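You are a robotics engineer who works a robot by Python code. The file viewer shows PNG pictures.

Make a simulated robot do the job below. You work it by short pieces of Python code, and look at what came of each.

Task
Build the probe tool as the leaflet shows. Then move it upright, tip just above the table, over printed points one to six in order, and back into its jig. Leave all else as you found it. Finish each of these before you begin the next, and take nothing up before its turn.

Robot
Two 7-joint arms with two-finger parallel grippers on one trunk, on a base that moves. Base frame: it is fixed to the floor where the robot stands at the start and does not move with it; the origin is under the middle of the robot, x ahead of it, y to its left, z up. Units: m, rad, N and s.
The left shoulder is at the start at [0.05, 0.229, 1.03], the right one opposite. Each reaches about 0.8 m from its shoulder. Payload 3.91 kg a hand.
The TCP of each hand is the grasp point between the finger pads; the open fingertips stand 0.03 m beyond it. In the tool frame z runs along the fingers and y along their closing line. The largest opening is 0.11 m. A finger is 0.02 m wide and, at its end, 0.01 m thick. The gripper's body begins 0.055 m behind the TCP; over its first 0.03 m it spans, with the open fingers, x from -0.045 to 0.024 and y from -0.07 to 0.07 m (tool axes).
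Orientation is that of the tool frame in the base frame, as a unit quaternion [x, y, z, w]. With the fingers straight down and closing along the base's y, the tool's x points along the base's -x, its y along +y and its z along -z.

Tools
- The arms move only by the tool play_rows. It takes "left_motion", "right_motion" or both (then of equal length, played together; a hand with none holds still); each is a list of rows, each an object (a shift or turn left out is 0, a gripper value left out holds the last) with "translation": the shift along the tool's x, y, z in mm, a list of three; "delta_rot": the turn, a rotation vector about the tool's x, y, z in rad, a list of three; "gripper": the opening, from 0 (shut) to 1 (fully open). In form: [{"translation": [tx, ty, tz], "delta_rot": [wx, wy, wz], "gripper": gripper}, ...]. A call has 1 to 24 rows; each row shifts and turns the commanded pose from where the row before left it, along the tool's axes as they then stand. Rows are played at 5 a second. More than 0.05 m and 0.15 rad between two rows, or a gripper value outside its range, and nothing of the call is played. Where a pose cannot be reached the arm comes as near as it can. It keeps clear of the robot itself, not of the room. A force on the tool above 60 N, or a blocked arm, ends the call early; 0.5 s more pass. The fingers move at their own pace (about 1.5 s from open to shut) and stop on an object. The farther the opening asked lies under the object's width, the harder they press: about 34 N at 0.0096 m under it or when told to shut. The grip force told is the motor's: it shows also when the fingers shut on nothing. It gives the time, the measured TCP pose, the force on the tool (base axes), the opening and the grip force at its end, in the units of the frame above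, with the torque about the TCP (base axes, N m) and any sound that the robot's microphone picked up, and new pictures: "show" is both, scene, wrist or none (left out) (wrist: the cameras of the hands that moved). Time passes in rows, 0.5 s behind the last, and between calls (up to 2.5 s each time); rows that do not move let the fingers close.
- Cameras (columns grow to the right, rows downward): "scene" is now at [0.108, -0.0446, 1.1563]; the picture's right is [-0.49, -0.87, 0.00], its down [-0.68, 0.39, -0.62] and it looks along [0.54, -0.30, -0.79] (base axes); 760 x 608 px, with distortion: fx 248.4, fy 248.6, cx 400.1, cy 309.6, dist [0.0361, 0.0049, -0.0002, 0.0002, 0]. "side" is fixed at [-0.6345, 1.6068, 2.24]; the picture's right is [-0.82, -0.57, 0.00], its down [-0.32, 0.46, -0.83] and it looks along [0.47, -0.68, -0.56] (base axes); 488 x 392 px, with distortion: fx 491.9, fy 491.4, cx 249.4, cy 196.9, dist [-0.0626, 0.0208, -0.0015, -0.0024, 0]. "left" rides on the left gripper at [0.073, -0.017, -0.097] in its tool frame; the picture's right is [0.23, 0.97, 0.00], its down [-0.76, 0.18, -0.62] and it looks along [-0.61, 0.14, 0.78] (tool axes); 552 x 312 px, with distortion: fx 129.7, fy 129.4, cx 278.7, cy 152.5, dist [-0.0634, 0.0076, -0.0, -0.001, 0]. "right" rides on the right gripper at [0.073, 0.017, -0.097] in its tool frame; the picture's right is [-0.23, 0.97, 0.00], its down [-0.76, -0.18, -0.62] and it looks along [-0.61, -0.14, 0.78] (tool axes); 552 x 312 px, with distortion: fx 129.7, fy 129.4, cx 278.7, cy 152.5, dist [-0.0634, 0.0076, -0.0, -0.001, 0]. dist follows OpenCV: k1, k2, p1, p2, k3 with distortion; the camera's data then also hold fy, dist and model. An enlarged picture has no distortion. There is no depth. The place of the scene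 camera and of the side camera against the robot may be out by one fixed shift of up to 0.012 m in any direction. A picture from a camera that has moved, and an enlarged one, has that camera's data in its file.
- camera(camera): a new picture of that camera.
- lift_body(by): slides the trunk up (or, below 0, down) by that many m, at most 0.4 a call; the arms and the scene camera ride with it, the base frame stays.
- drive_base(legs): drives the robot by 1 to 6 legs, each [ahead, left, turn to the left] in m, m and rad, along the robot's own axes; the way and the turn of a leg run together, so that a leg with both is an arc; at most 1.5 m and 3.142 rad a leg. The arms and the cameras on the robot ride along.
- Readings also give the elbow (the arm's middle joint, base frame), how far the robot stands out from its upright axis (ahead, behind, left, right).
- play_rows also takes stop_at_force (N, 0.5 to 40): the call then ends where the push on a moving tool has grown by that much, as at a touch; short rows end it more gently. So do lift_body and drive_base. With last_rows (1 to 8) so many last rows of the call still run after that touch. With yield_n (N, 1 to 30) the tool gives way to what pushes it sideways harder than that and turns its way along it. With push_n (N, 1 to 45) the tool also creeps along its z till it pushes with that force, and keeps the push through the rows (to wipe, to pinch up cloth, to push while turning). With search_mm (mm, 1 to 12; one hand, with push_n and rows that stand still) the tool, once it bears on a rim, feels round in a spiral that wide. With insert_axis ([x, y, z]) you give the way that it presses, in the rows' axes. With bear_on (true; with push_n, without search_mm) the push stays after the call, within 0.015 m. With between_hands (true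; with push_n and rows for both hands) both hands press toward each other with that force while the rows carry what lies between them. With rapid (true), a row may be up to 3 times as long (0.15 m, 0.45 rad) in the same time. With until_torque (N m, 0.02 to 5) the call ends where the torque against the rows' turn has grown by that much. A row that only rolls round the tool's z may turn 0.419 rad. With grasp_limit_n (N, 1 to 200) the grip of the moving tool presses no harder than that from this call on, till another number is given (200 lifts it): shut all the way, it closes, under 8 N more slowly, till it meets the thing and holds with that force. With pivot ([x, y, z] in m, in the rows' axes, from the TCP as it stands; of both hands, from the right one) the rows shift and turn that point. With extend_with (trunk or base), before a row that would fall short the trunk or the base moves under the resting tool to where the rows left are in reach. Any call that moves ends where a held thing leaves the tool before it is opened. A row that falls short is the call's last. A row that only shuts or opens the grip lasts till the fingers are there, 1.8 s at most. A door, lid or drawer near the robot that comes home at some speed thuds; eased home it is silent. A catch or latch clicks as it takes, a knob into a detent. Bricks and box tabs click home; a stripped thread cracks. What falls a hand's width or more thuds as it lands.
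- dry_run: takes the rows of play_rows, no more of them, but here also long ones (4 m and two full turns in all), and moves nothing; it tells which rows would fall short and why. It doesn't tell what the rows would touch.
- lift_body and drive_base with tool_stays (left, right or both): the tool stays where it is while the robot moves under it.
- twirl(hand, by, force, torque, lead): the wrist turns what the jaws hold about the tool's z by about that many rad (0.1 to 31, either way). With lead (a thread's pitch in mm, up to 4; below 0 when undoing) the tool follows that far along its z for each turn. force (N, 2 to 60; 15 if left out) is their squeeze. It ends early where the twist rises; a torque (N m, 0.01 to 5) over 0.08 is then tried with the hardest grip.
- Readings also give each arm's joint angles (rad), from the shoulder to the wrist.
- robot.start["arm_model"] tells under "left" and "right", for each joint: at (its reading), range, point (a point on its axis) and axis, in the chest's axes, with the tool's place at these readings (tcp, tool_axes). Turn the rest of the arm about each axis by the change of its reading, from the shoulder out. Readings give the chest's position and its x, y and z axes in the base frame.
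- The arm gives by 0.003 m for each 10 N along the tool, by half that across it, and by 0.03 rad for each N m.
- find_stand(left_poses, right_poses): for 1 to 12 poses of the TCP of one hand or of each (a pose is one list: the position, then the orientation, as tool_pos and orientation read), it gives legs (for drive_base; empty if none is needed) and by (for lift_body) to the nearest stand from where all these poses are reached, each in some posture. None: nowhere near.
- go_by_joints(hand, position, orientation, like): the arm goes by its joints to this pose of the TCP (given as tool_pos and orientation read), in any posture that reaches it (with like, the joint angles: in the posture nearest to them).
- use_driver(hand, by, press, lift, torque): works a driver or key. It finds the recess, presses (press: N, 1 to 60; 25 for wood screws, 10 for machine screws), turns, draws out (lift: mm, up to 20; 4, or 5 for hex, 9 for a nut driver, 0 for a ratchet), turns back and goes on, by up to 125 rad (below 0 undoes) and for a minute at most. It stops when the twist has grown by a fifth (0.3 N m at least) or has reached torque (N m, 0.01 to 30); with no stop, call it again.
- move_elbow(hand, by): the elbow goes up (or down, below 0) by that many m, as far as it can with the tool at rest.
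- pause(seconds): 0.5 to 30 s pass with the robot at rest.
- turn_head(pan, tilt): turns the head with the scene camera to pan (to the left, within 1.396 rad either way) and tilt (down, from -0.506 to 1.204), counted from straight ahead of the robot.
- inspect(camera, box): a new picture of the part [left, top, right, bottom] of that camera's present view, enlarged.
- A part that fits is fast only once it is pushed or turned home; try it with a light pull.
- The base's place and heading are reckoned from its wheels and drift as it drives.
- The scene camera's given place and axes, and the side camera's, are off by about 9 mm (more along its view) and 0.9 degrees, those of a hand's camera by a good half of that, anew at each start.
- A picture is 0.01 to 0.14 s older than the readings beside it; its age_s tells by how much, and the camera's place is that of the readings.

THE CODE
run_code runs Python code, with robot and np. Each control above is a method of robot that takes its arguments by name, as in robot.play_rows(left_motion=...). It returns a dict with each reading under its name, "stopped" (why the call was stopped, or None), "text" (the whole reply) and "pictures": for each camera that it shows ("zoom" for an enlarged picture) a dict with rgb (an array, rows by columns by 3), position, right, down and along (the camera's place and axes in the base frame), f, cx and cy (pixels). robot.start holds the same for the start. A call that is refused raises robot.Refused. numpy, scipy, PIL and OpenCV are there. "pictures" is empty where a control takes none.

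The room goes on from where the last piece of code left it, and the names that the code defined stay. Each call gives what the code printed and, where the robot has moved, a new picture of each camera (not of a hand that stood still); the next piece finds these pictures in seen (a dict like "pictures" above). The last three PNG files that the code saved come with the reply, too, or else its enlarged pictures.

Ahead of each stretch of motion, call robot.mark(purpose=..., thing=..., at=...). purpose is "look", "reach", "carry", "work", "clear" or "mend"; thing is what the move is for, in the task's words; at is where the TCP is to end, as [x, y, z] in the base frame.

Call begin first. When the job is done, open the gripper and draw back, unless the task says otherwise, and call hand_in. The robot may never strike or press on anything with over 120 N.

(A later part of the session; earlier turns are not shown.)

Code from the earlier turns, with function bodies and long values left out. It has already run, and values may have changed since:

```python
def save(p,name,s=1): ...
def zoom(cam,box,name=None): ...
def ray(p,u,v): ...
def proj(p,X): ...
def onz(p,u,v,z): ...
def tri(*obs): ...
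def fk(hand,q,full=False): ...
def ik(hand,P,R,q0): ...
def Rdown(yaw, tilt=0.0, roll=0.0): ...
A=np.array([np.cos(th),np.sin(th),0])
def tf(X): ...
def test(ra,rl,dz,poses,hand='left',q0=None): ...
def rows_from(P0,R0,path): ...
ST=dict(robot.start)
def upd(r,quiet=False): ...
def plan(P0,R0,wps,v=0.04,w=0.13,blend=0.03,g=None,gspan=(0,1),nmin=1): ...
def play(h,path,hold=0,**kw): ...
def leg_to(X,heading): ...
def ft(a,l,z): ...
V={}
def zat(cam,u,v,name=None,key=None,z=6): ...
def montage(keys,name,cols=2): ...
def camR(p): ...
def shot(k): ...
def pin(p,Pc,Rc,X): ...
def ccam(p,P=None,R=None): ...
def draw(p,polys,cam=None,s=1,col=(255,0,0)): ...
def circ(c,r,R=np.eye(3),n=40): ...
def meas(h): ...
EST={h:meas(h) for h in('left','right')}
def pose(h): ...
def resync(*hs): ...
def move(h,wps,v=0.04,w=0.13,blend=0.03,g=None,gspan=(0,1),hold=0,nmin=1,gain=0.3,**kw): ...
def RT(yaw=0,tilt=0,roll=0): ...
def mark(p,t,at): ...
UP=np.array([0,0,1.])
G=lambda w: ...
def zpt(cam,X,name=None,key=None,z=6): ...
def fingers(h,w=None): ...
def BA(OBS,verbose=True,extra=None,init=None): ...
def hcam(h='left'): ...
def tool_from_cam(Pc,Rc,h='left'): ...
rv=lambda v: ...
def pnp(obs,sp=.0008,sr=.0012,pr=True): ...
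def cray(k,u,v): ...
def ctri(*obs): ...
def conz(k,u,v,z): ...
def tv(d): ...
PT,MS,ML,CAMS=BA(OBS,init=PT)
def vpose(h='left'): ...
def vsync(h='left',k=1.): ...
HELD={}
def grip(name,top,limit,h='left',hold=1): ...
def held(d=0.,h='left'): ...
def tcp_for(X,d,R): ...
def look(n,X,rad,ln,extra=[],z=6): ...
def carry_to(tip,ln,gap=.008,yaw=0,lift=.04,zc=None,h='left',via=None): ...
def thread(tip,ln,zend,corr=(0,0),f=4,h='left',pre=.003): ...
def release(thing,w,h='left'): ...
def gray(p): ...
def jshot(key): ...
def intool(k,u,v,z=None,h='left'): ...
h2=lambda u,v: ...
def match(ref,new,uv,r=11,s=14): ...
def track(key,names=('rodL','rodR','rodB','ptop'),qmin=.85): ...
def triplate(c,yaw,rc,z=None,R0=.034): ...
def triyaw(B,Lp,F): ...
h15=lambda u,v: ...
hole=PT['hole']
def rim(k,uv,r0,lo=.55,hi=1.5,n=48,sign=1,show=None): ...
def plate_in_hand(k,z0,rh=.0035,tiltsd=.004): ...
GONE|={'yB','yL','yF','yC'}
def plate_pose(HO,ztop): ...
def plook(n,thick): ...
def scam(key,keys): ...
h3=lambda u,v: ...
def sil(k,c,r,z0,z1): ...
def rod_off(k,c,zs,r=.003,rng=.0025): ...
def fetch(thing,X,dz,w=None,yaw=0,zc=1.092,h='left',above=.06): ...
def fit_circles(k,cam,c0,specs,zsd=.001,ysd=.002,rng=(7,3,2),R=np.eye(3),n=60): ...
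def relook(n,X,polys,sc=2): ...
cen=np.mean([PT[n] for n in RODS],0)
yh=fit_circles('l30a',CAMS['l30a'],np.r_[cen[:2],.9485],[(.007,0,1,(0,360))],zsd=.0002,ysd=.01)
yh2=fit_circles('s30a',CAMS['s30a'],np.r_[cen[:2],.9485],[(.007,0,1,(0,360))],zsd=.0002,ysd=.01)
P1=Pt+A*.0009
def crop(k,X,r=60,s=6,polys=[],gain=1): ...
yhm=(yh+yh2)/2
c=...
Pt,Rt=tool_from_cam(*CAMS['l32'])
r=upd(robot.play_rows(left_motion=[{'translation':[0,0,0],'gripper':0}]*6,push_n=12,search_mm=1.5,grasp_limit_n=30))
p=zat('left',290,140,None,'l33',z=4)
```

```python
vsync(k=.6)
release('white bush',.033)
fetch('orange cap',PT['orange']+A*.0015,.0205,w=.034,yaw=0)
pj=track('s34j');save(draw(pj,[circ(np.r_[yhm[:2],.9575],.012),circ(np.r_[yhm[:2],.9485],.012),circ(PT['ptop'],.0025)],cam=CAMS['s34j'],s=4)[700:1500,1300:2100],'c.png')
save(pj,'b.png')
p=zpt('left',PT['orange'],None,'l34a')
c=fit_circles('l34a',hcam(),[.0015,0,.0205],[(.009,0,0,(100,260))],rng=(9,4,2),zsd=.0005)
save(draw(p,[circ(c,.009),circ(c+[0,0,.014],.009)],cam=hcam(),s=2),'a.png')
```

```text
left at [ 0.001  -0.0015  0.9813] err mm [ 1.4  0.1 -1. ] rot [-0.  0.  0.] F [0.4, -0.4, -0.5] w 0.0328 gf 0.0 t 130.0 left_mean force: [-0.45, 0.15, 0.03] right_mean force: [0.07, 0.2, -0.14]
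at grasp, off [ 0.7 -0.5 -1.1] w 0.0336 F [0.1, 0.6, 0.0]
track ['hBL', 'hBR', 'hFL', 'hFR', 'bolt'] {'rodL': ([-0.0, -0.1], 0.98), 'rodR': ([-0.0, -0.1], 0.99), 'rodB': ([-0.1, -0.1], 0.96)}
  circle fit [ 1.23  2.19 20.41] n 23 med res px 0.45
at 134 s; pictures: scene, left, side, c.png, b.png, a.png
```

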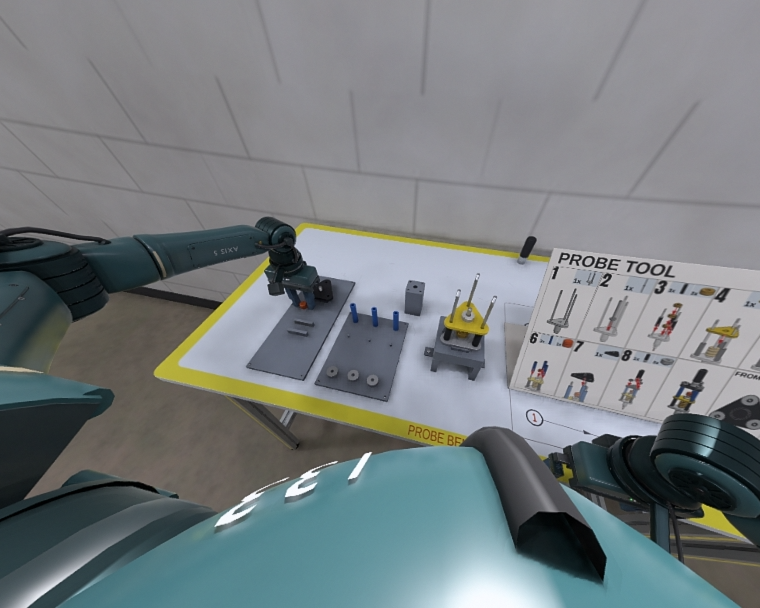

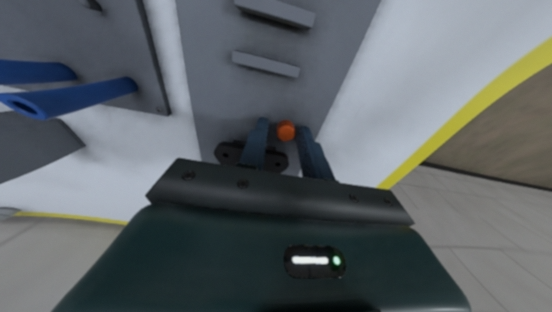

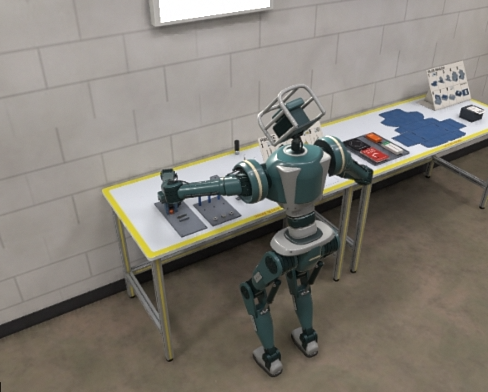

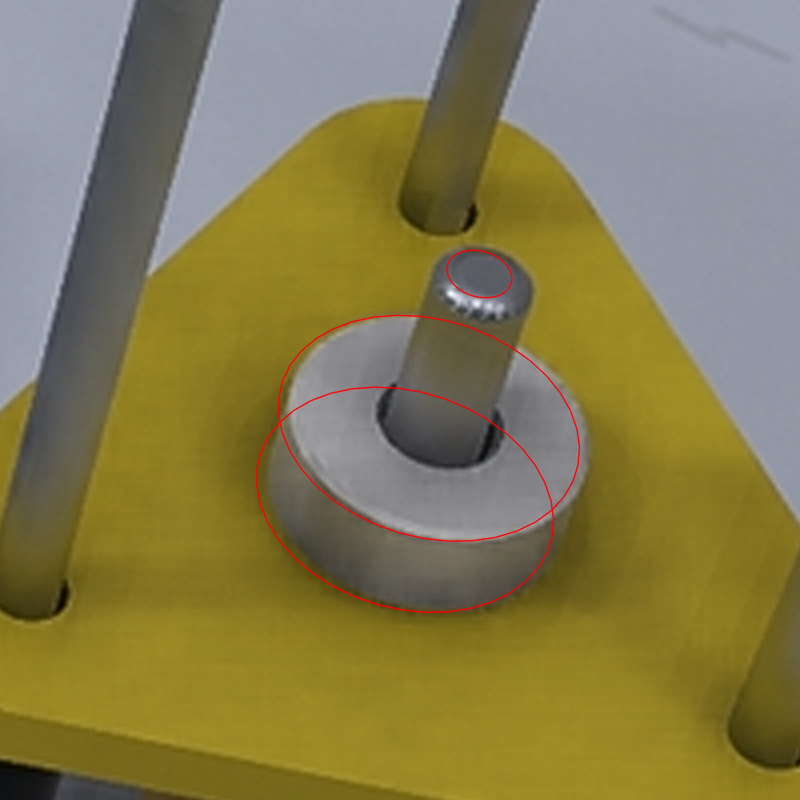

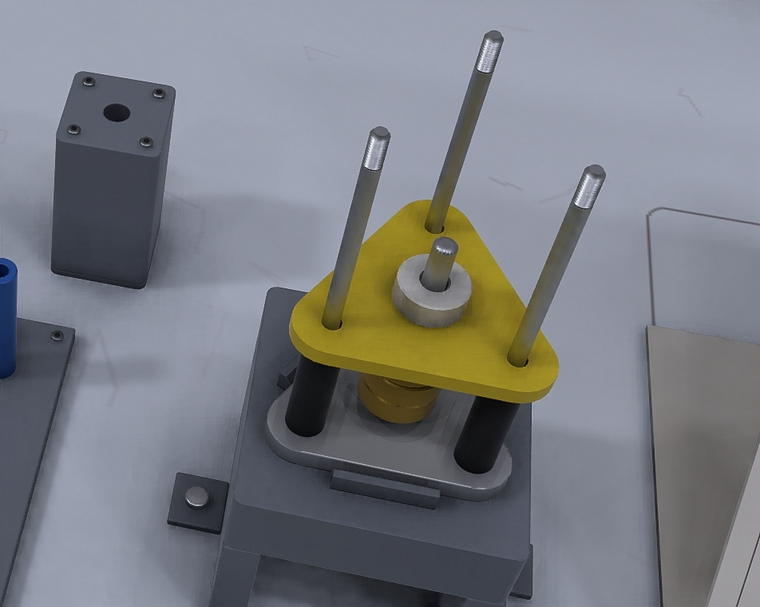

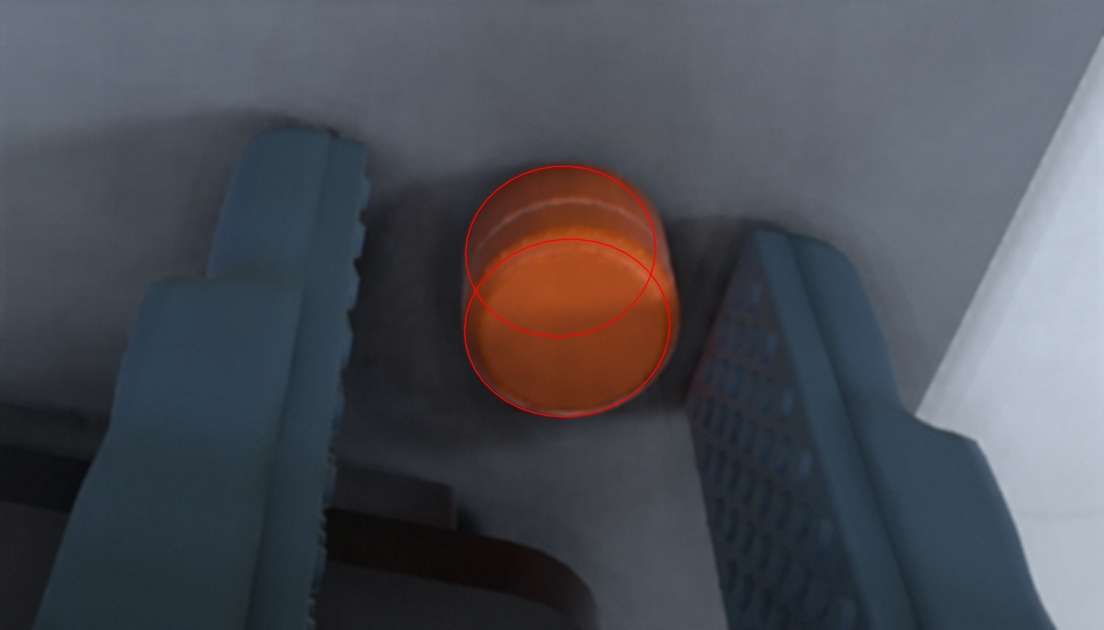

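```python
PT['ptop']=conz('s34j',(1300+484+.5)/4-.5,(700+273+.5)/4-.5,PT['ptop'][2]);print(tv(PT['ptop']-cen))
P,R=pose('left')
r=move('left',[(P+R@[0,.0025,0],None)],g=0,grasp_limit_n=30,gain=0,hold=7)
GONE.add('orange');assert .016<ST['left_grip_width']<.021
p=zpt('left',PT['orange'],None,'l35a')
def orange_fit(k,c0):
    V[k+'o']=dict(V[k]);im=V[k]['rgb'].astype(np.float32);m=np.clip((im[...,0]-im[...,2])/(im.sum(2)+20)*600+60,0,255).astype(np.uint8);V[k+'o']['rgb']=np.dstack([m]*3)
    return fit_circles(k+'o',hcam(),c0,[(.0095,.001,-1,(110,250)),(.0095,.0138,-1,(-60,60))],rng=(8,4,2),zsd=.0006)
c=orange_fit('l35a',[.0014,0,.0202])
save(draw(p,[circ(c+[0,0,.001],.0095),circ(c+[0,0,.014],.0095)],cam=hcam(),s=2),'c.png')
HELD.update(name='orange',top=c,ax=np.array([0,0,-1.]))
vsync(k=.5)
mark('carry','orange cap',[*PT['ptop'][:2],1.001])
carry_to(PT['ptop'],.0145,gap=.006,zc=1.09)
relook(36,held(0),[circ(held(.001),.0095),circ(held(.014),.0095),circ(PT['ptop'],.0025)])
```

```text
[ -1.1  -0.4 -55.7]
left at [0.0577 0.4191 0.8418] err mm [1.5 0.7 0.7] rot [ 0.001 -0.001 -0.   ] F [-0.8, 0.2, 0.1] w 0.0179 gf 26.0 t 135.7 left_mean force: [0.24, 0.02, -0.1] right_mean force: [-0.01, -0.11, 0.12]
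  circle fit [ 1.27  0.07 21.04] n 41 med res px 0.53
left at [-0.0022  0.0005  1.0184] err mm [-0.   1.8 -0.2] rot [ 0.     0.002 -0.   ] F [-0.7, -0.6, -0.8] w 0.0179 gf 26.0 t 139.7
bottom vs tip [-0.3  1.   5.5] top vs tip [-0.3  1.  20. ]
track ['hBL', 'hBR', 'hFL', 'hFR', 'bolt'] {}
at 140 s; pictures: scene, left, side, c.png, a.png, b.png
```

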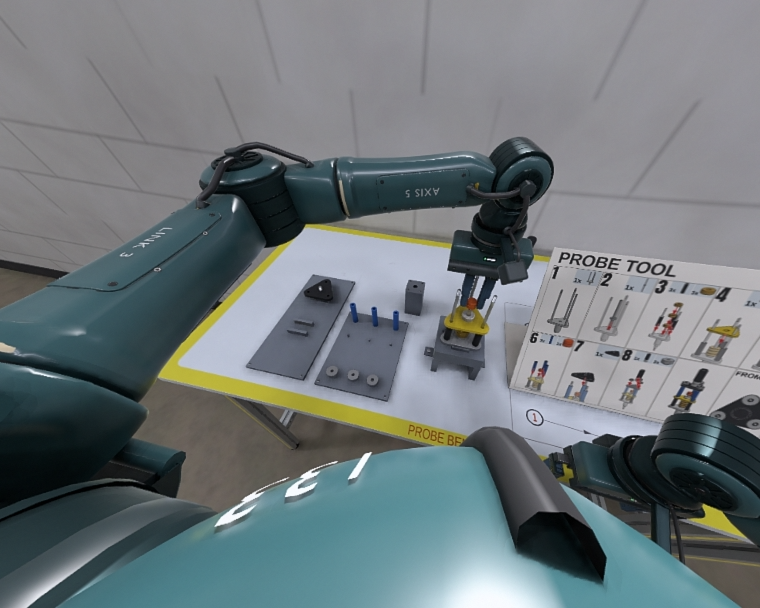

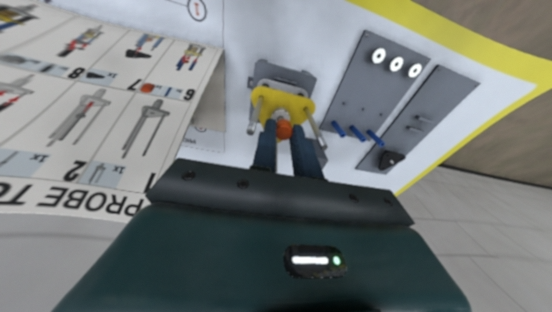

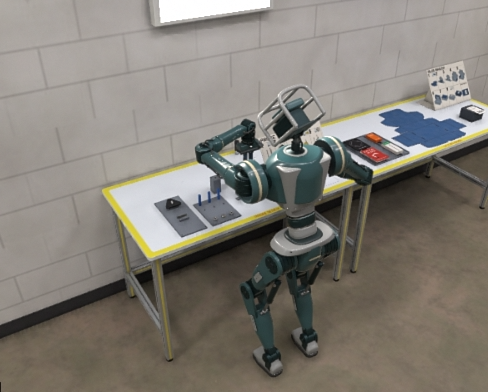

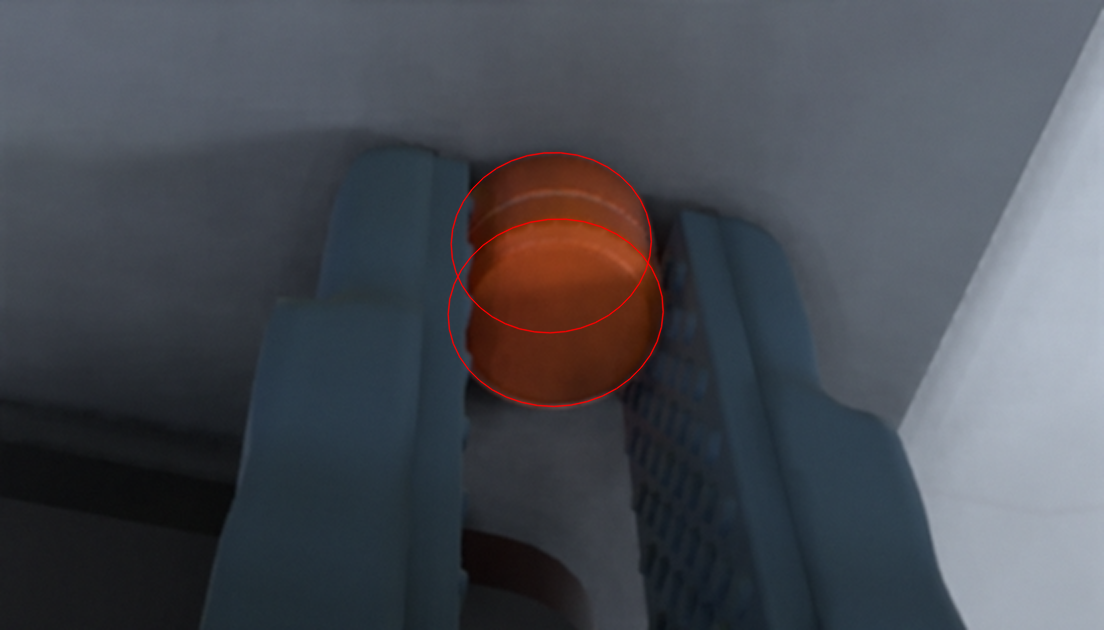

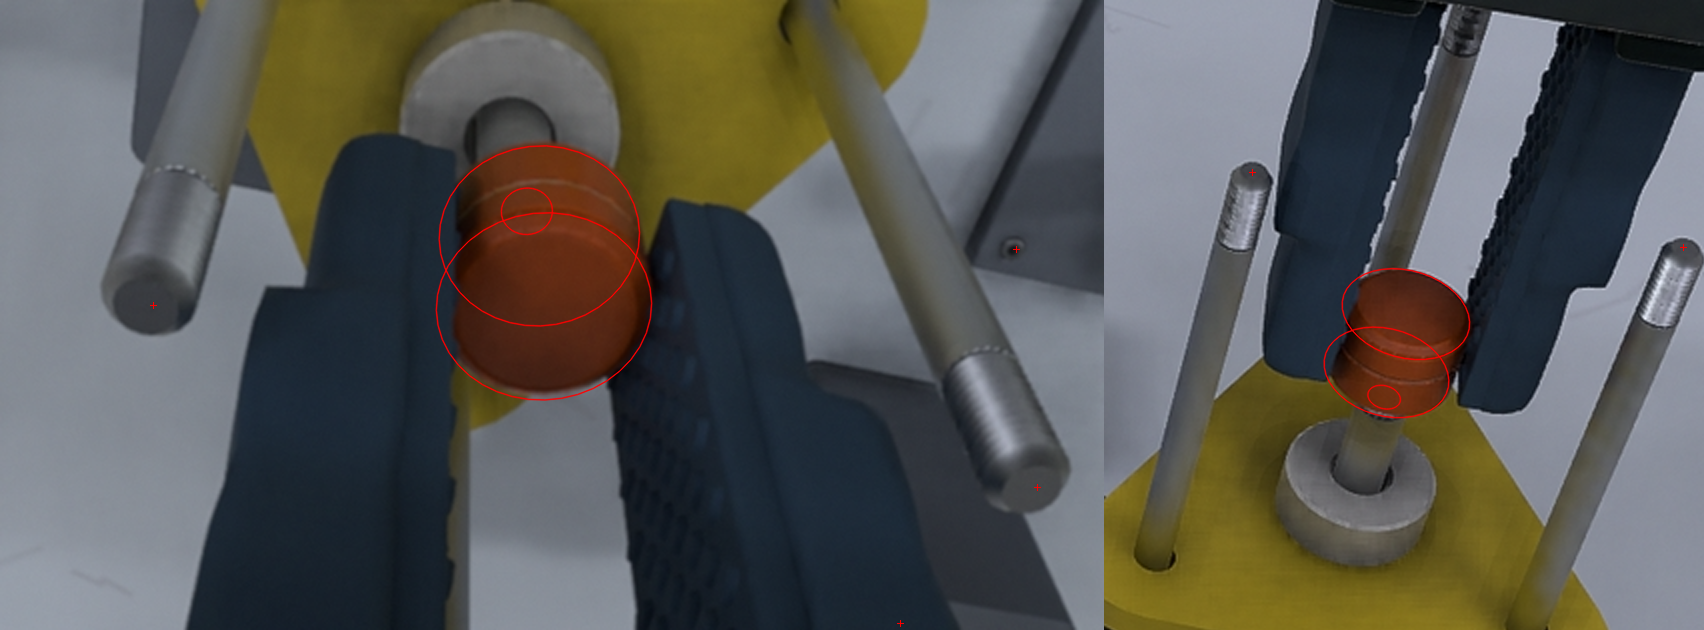

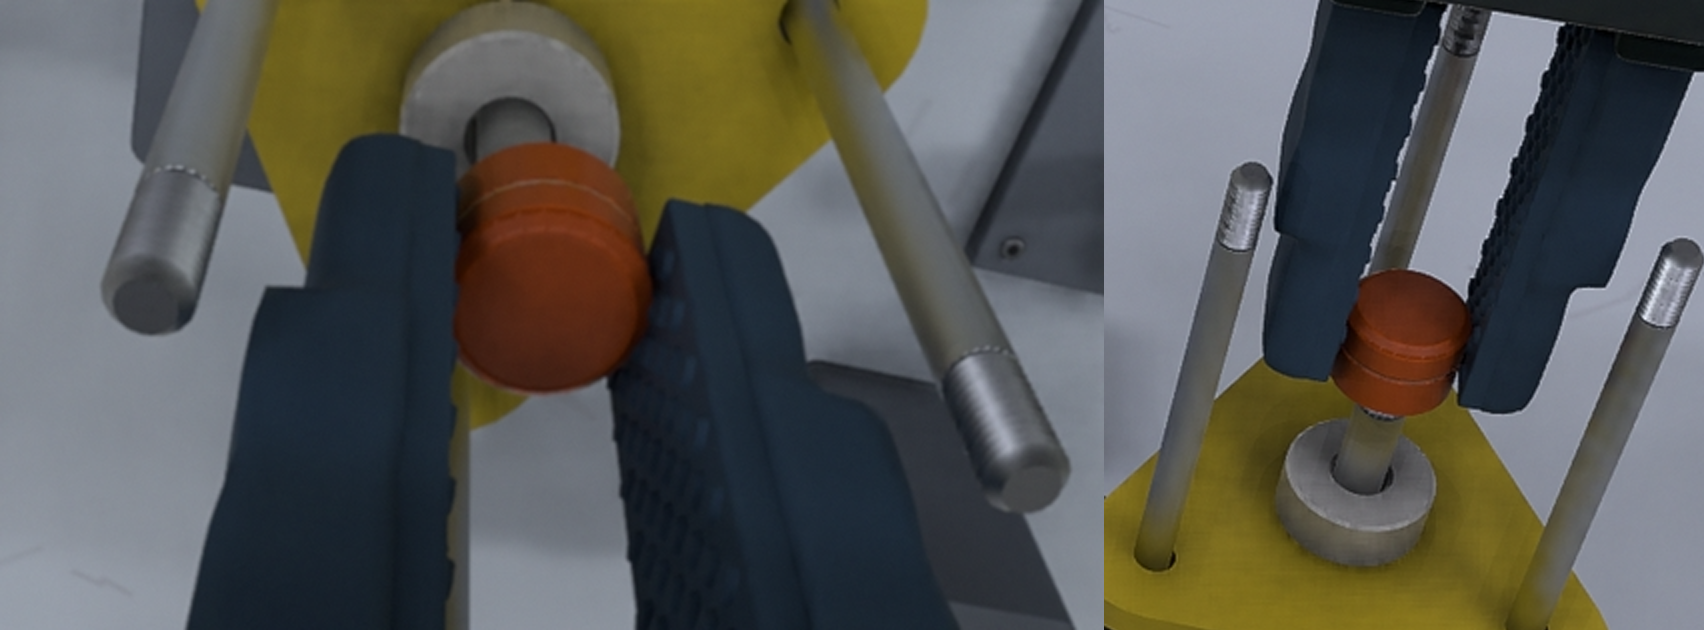

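```python
r=thread(PT['ptop'],.0145,.997,corr=(.2,.3),f=8,pre=.002)
print(r['text'][-700:])
vsync(k=.7);print('cap top vs probe top',tv(held(0)-PT['ptop']))
relook(37,held(0),[circ(held(.001),.009),circ(held(.014),.009),circ(PT['ptop'],.0025)])
```

```text
STOPPED: stopped in row 2 (left hand): the force on the tool changed by as much as was asked; the commanded pose now lies on the row's line, as far along as the tool got
left at [-0.002  -0.0009  1.0078] err mm [-0.1  0.  10.8] rot [-0.001  0.    -0.   ] F [0.1, -0.4, 1.7] w 0.0178 gf 25.3 t 141.1
rque: [0.0, -0.01, -0.05]
right_grip_width: 0.1099
right_gripper_force: 0.0
right_joint angles: [0.003, 0.916, -0.468, 2.489, 0.829, -1.843, 0.974]
right_elbow: [0.0697, -0.4369, 0.9835]
left joints allow a turn about the tool's z of: [1.047, -4.887]
trunk travel left (down, up): [-0.398, 0.105]
robot x, y, heading: [0.2019, 0.0135, -0.433]
stands out: [0.498, 0.295, 0.315, 0.539]
chest position: [0.2058, 0.0152, 1.1782]
chest axes: [[0.906, -0.4232, 0.0001], [0.4232, 0.906, 0.0], [-0.0001, 0.0001, 1.0]]
head pan, tilt: [0.25, 0.848]
stopped in row 2 (left hand): the force on the tool changed by as much as was asked; the commanded pose now lies on the row's line, as far along as the tool got
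cap top vs probe top [-0.4  0.2  9.9]
track ['hBL', 'hBR', 'hFL', 'hFR', 'bolt'] {}
at 141 s; pictures: scene, left, side, a.png, b.png
```

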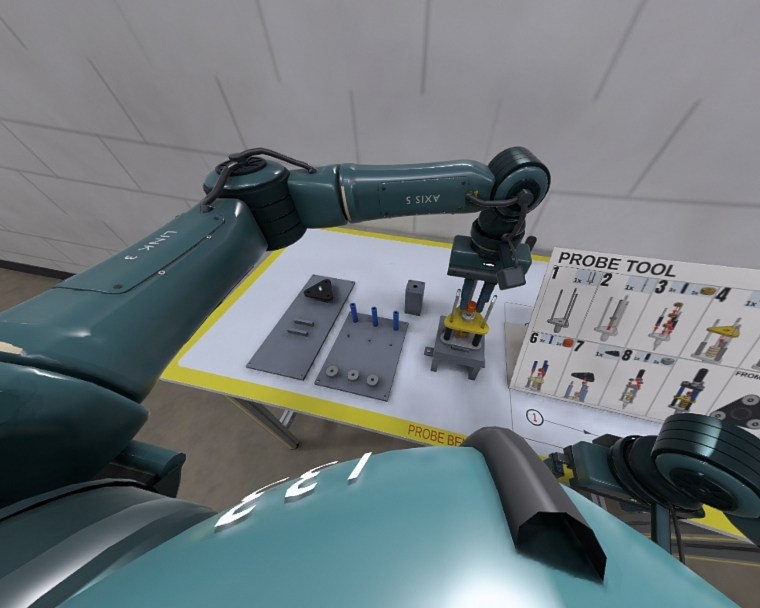

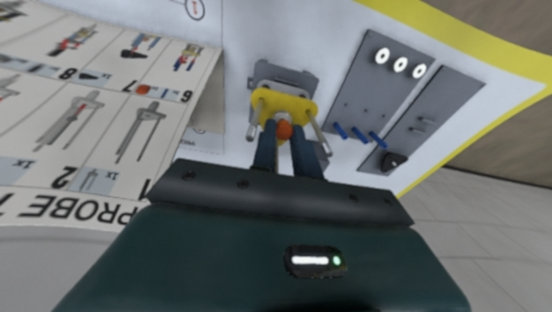

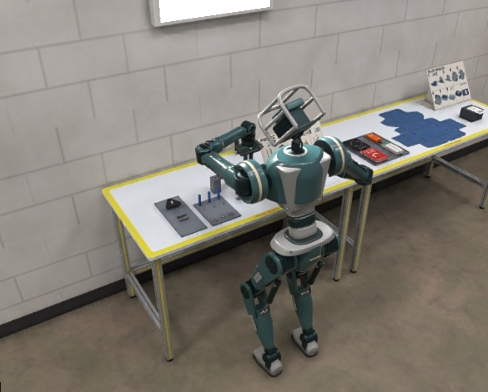

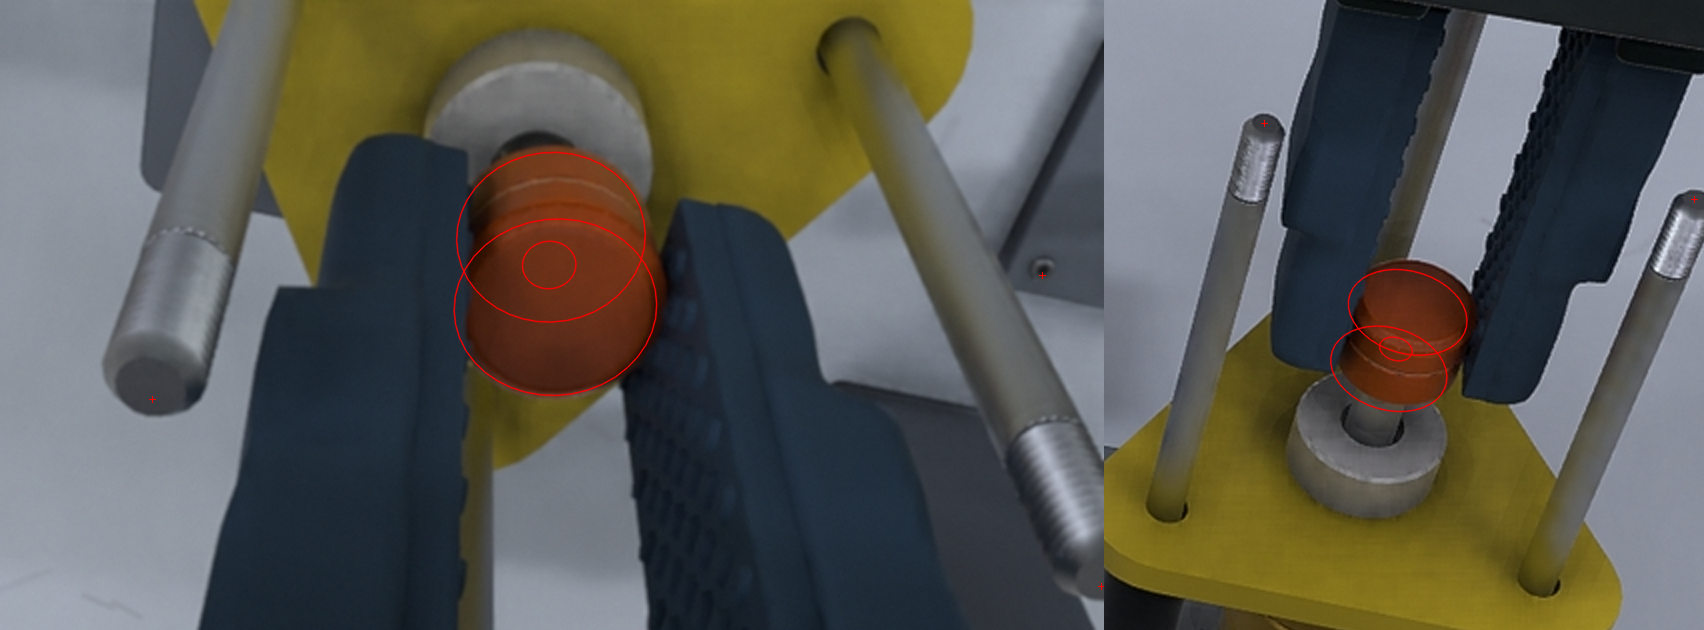

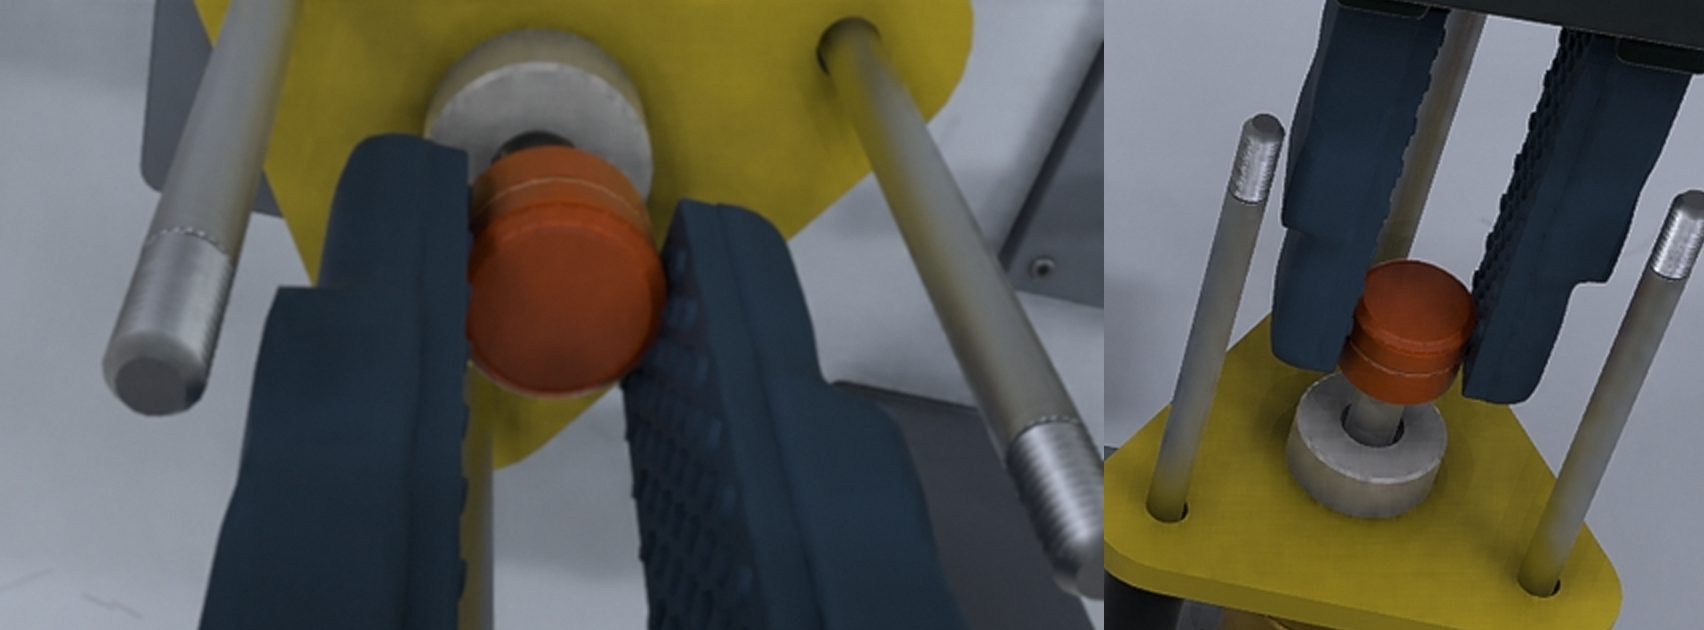

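```python
z0=ST['left_tool_pos'][2]
mark('work','orange cap',[*PT['ptop'][:2],1.002])
r=upd(robot.play_rows(left_motion=[{'translation':[0,0,0],'gripper':0}]*10,push_n=20,grasp_limit_n=200));print(r['text']);resync('left')
vsync(k=.7);print('cap top vs probe top',tv(held(0)-PT['ptop']),ST['left_tool_pos'][2]-z0)
relook(38,held(0),[circ(held(.001),.009),circ(held(.014),.009),circ(PT['ptop'],.0025)])
zoom('scene',[555,360,610,410],'c.png')
```

```text
time: 143.3
left_tool_pos: [0.6048, -0.2004, 0.9962]
left_orientation: [0.211, 0.978, -0.002, 0.002]
left_force: [2.0, 1.2, 16.0]
left_mean force: [1.12, 0.36, 12.41]
left_wrist_torque: [0.04, -0.03, 0.04]
left_grip_width: 0.0178
left_gripper_force: 26.6
left_joint angles: [1.545, 0.159, -1.513, 1.477, -1.606, 1.62, -1.813]
left_elbow: [0.6403, 0.0979, 1.1728]
right_tool_pos: [0.327, -0.3013, 0.8593]
right_orientation: [0.216, 0.976, -0.001, 0.0]
right_force: [0.3, 0.6, 0.3]
right_mean force: [-0.11, -0.06, -0.06]
right_wrist_torque: [-0.04, 0.01, 0.01]
right_grip_width: 0.1099
right_gripper_force: 0.0
right_joint angles: [0.002, 0.916, -0.468, 2.489, 0.827, -1.843, 0.972]
right_elbow: [0.0689, -0.4371, 0.9822]
left joints allow a turn about the tool's z of: [1.047, -4.887]
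trunk travel left (down, up): [-0.398, 0.105]
robot x, y, heading: [0.2019, 0.0135, -0.433]
stands out: [0.499, 0.295, 0.315, 0.539]
chest position: [0.2056, 0.0158, 1.1783]
chest axes: [[0.9061, -0.4232, 0.0011], [0.4232, 0.9061, -0.0002], [-0.0009, 0.0007, 1.0]]
head pan, tilt: [0.25, 0.848]
heard: snap
cap top vs probe top [ 1.1 -0.4 -2. ] -0.011600000000000055
track ['hBL', 'hBR', 'hFR', 'bolt'] {}
at 143 s; pictures: scene, left, side, a.png, b.png, c.png
```

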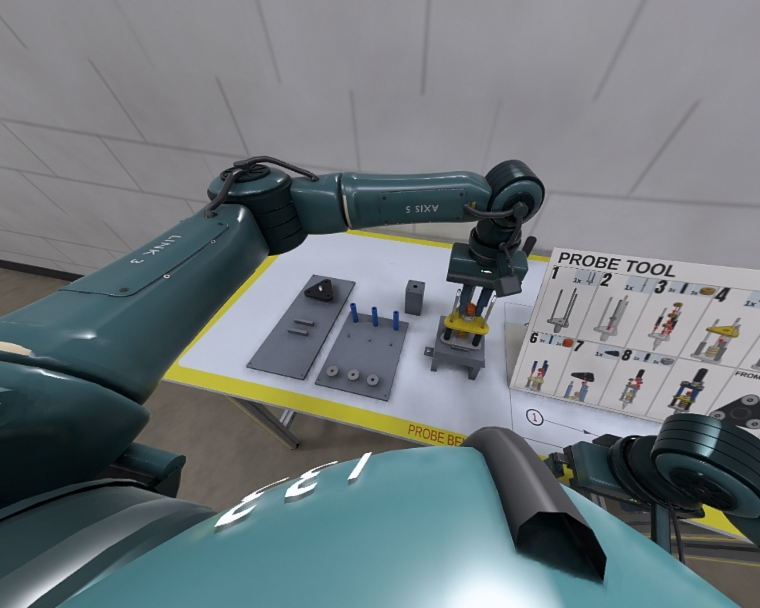

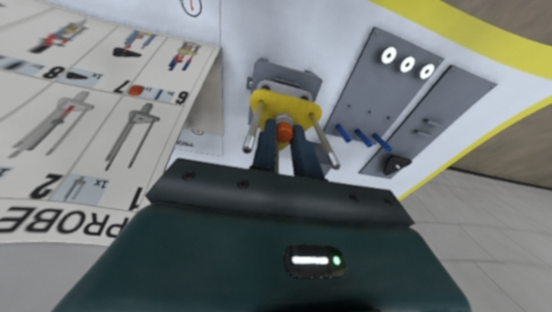

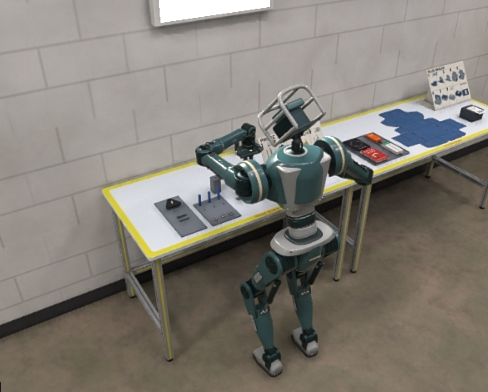

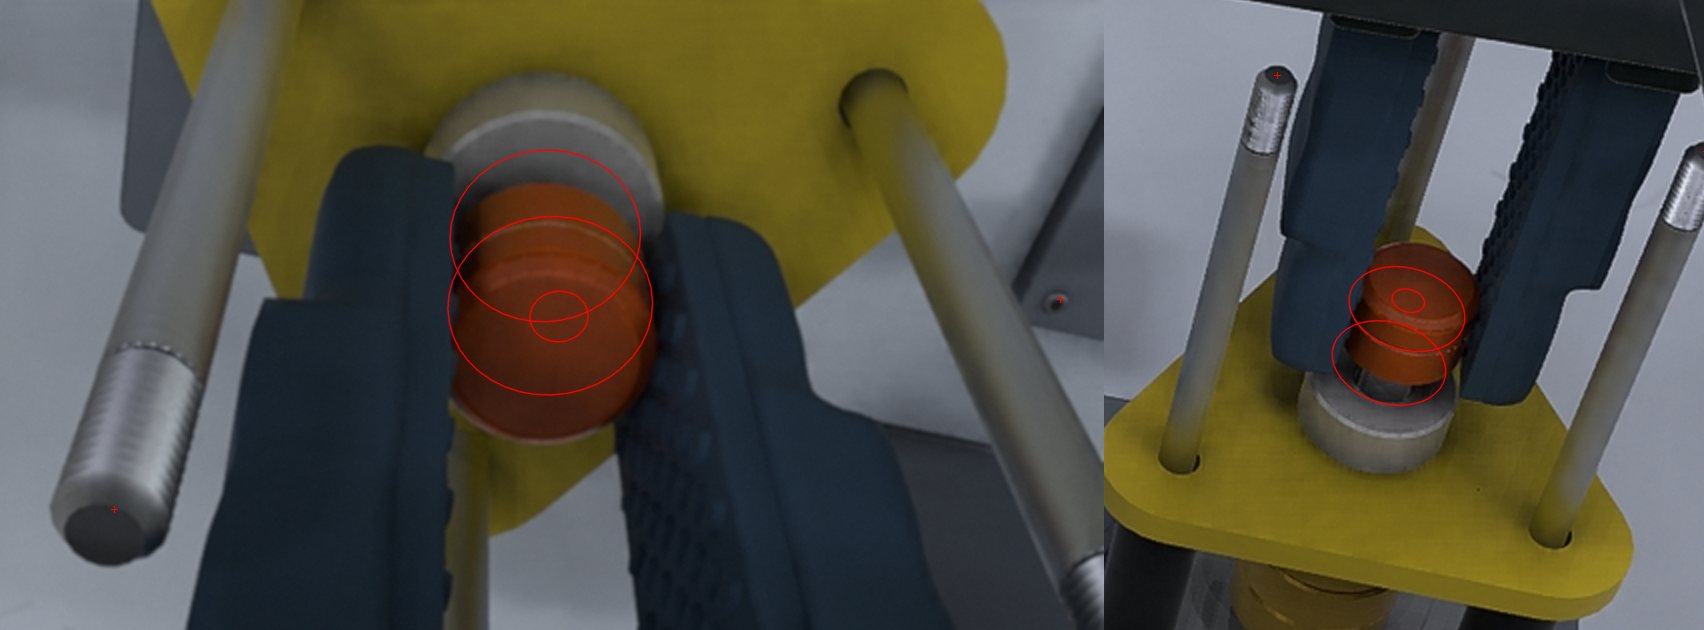

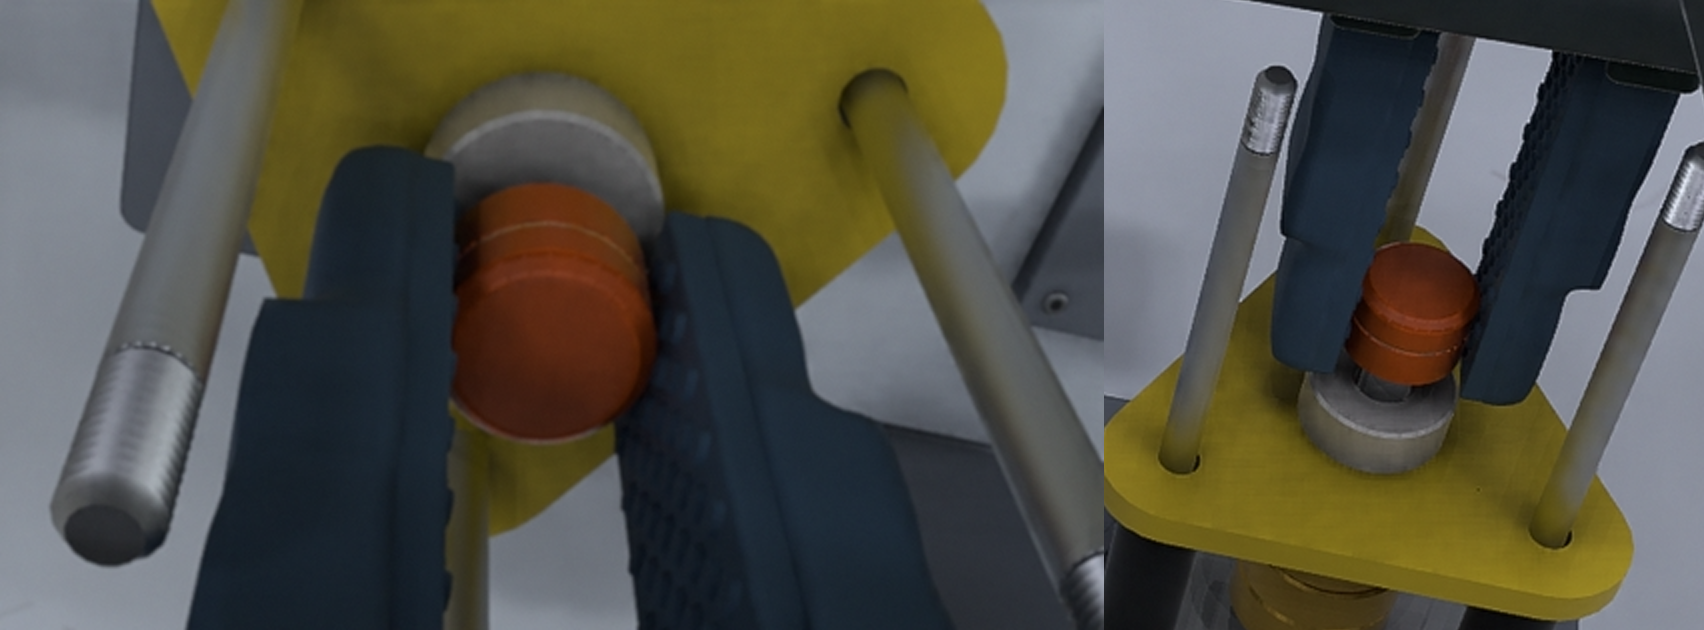

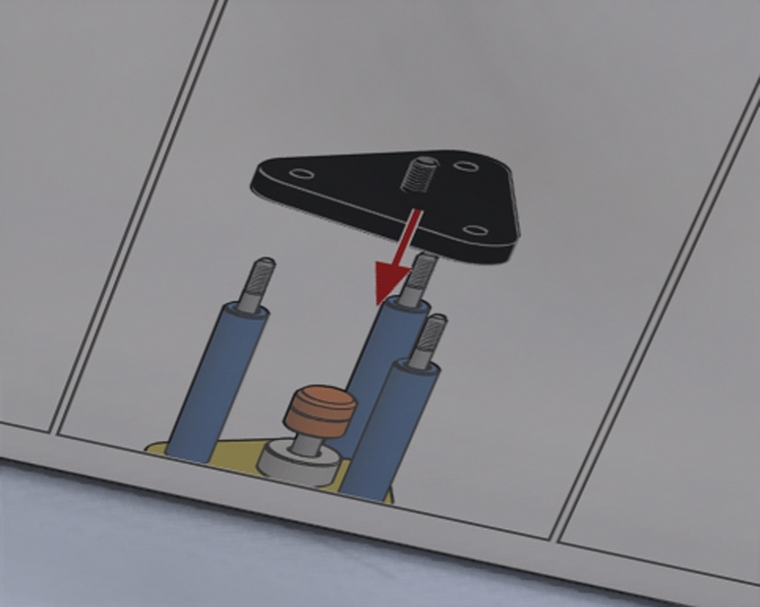

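```python
P=pose('left')[0];mark('clear','orange cap',[P[0],P[1],1.09])
r=move('left',[(P+UP*.003,None)],g=G(.028),gain=0.3,hold=2)
fetch('blue spacer 1',PT['blueR'],.015,yaw=90)
save(track('s39j'),'c.png')
grip('blueR',PT['blueR'],16);GONE.add('blueR');assert .011<ST['left_grip_width']<.016
mark('carry','blue spacer 1',[*PT['rodB'][:2],1.028])
carry_to(PT['rodB'],.064,yaw=90,gap=.007)
def align(n,rod,ln,rad,zr=(.016,.034),zp=(.004,.02),rr=.003):
    tip=PT[rod];b=held(ln);kl,ks=f'l{n}a',f's{n}a'
    zpt('left',tip+UP*.005,None,kl);zpt('scene',tip+UP*.005,None,ks);N=[];D=[];pol={}
    for k in(kl,ks):
        o1,n1=rod_off(k,tip,tip[2]-np.linspace(*zr,10),r=rr);o2,n2=rod_off(k,np.r_[tip[:2],0],b[2]+np.linspace(*zp,10),r=rad,rng=.003)
        N.append(n1[:2]);D.append(o2-o1);pol[k]=sil(k,tip+o1*n1,rr,tip[2]-zr[1],tip[2]-zr[0])+sil(k,tip+o2*n2,rad,b[2]+zp[0],b[2]+zp[1]);print(' ',k,'rod',round(o1*1e3,2),'part',round(o2*1e3,2),tv(n1/1000))
    d=np.r_[np.linalg.solve(np.array(N),np.array(D)),0];print('  part vs rod',tv(d),'reckoned',tv(b-tip))
    save(np.hstack([draw(V[kl],pol[kl],s=2),draw(V[ks],pol[ks],s=2)[300:930,460:1060]]),'a.png');return d
d=align(40,'rodB',.064,.007)
```

```text
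left at [-0.0028 -0.0011  0.9899] err mm [-1.7  0.5 -9.2] rot [-0. -0.  0.] F [-0.5, -0.1, -0.9] w 0.0279 gf 0.1 t 144.0 left_mean force: [-0.35, -0.05, -0.38] right_mean force: [0.0, -0.13, 0.34]
at grasp, off [ 0.6 -0.6  0.4] w 0.0279 F [-0.7, -0.7, 0.7]
track ['hBR', 'bolt'] {'rodL': ([0.0, 0.1], 0.96), 'rodR': ([-0.0, 0.1], 0.99), 'rodB': ([0.0, 0.0], 0.96)}
left at [0.0438 0.1531 0.8866] err mm [1.5 0.1 0.8] rot [ 0.002  0.001 -0.001] F [-0.3, 0.1, 0.7] w 0.0133 gf 14.5 t 149.4 left_mean force: [0.38, 0.08, -0.02] right_mean force: [0.05, -0.02, -0.03]
in hand mm [-0.7  0.6 15.5]
left at [ 0.0316 -0.0022  1.1202] err mm [ 0.2 -0.1  0.9] rot [ 0.    -0.004  0.002] F [0.0, 0.8, -0.5] w 0.0133 gf 14.6 t 152.1
bottom vs tip [-0.3 -0.   7.4] top vs tip [-0.5 -0.2 71.4]
  l40a rod -0.4 part 1.3 [-1.  -0.3  0. ]
  s40a rod -0.05 part -1.2 [0.2 1.  0. ]
  part vs rod [-1.5 -0.9  0. ] reckoned [-0.3 -0.   7.4]
at 152 s; pictures: scene, left, side, c.png, a.png
```

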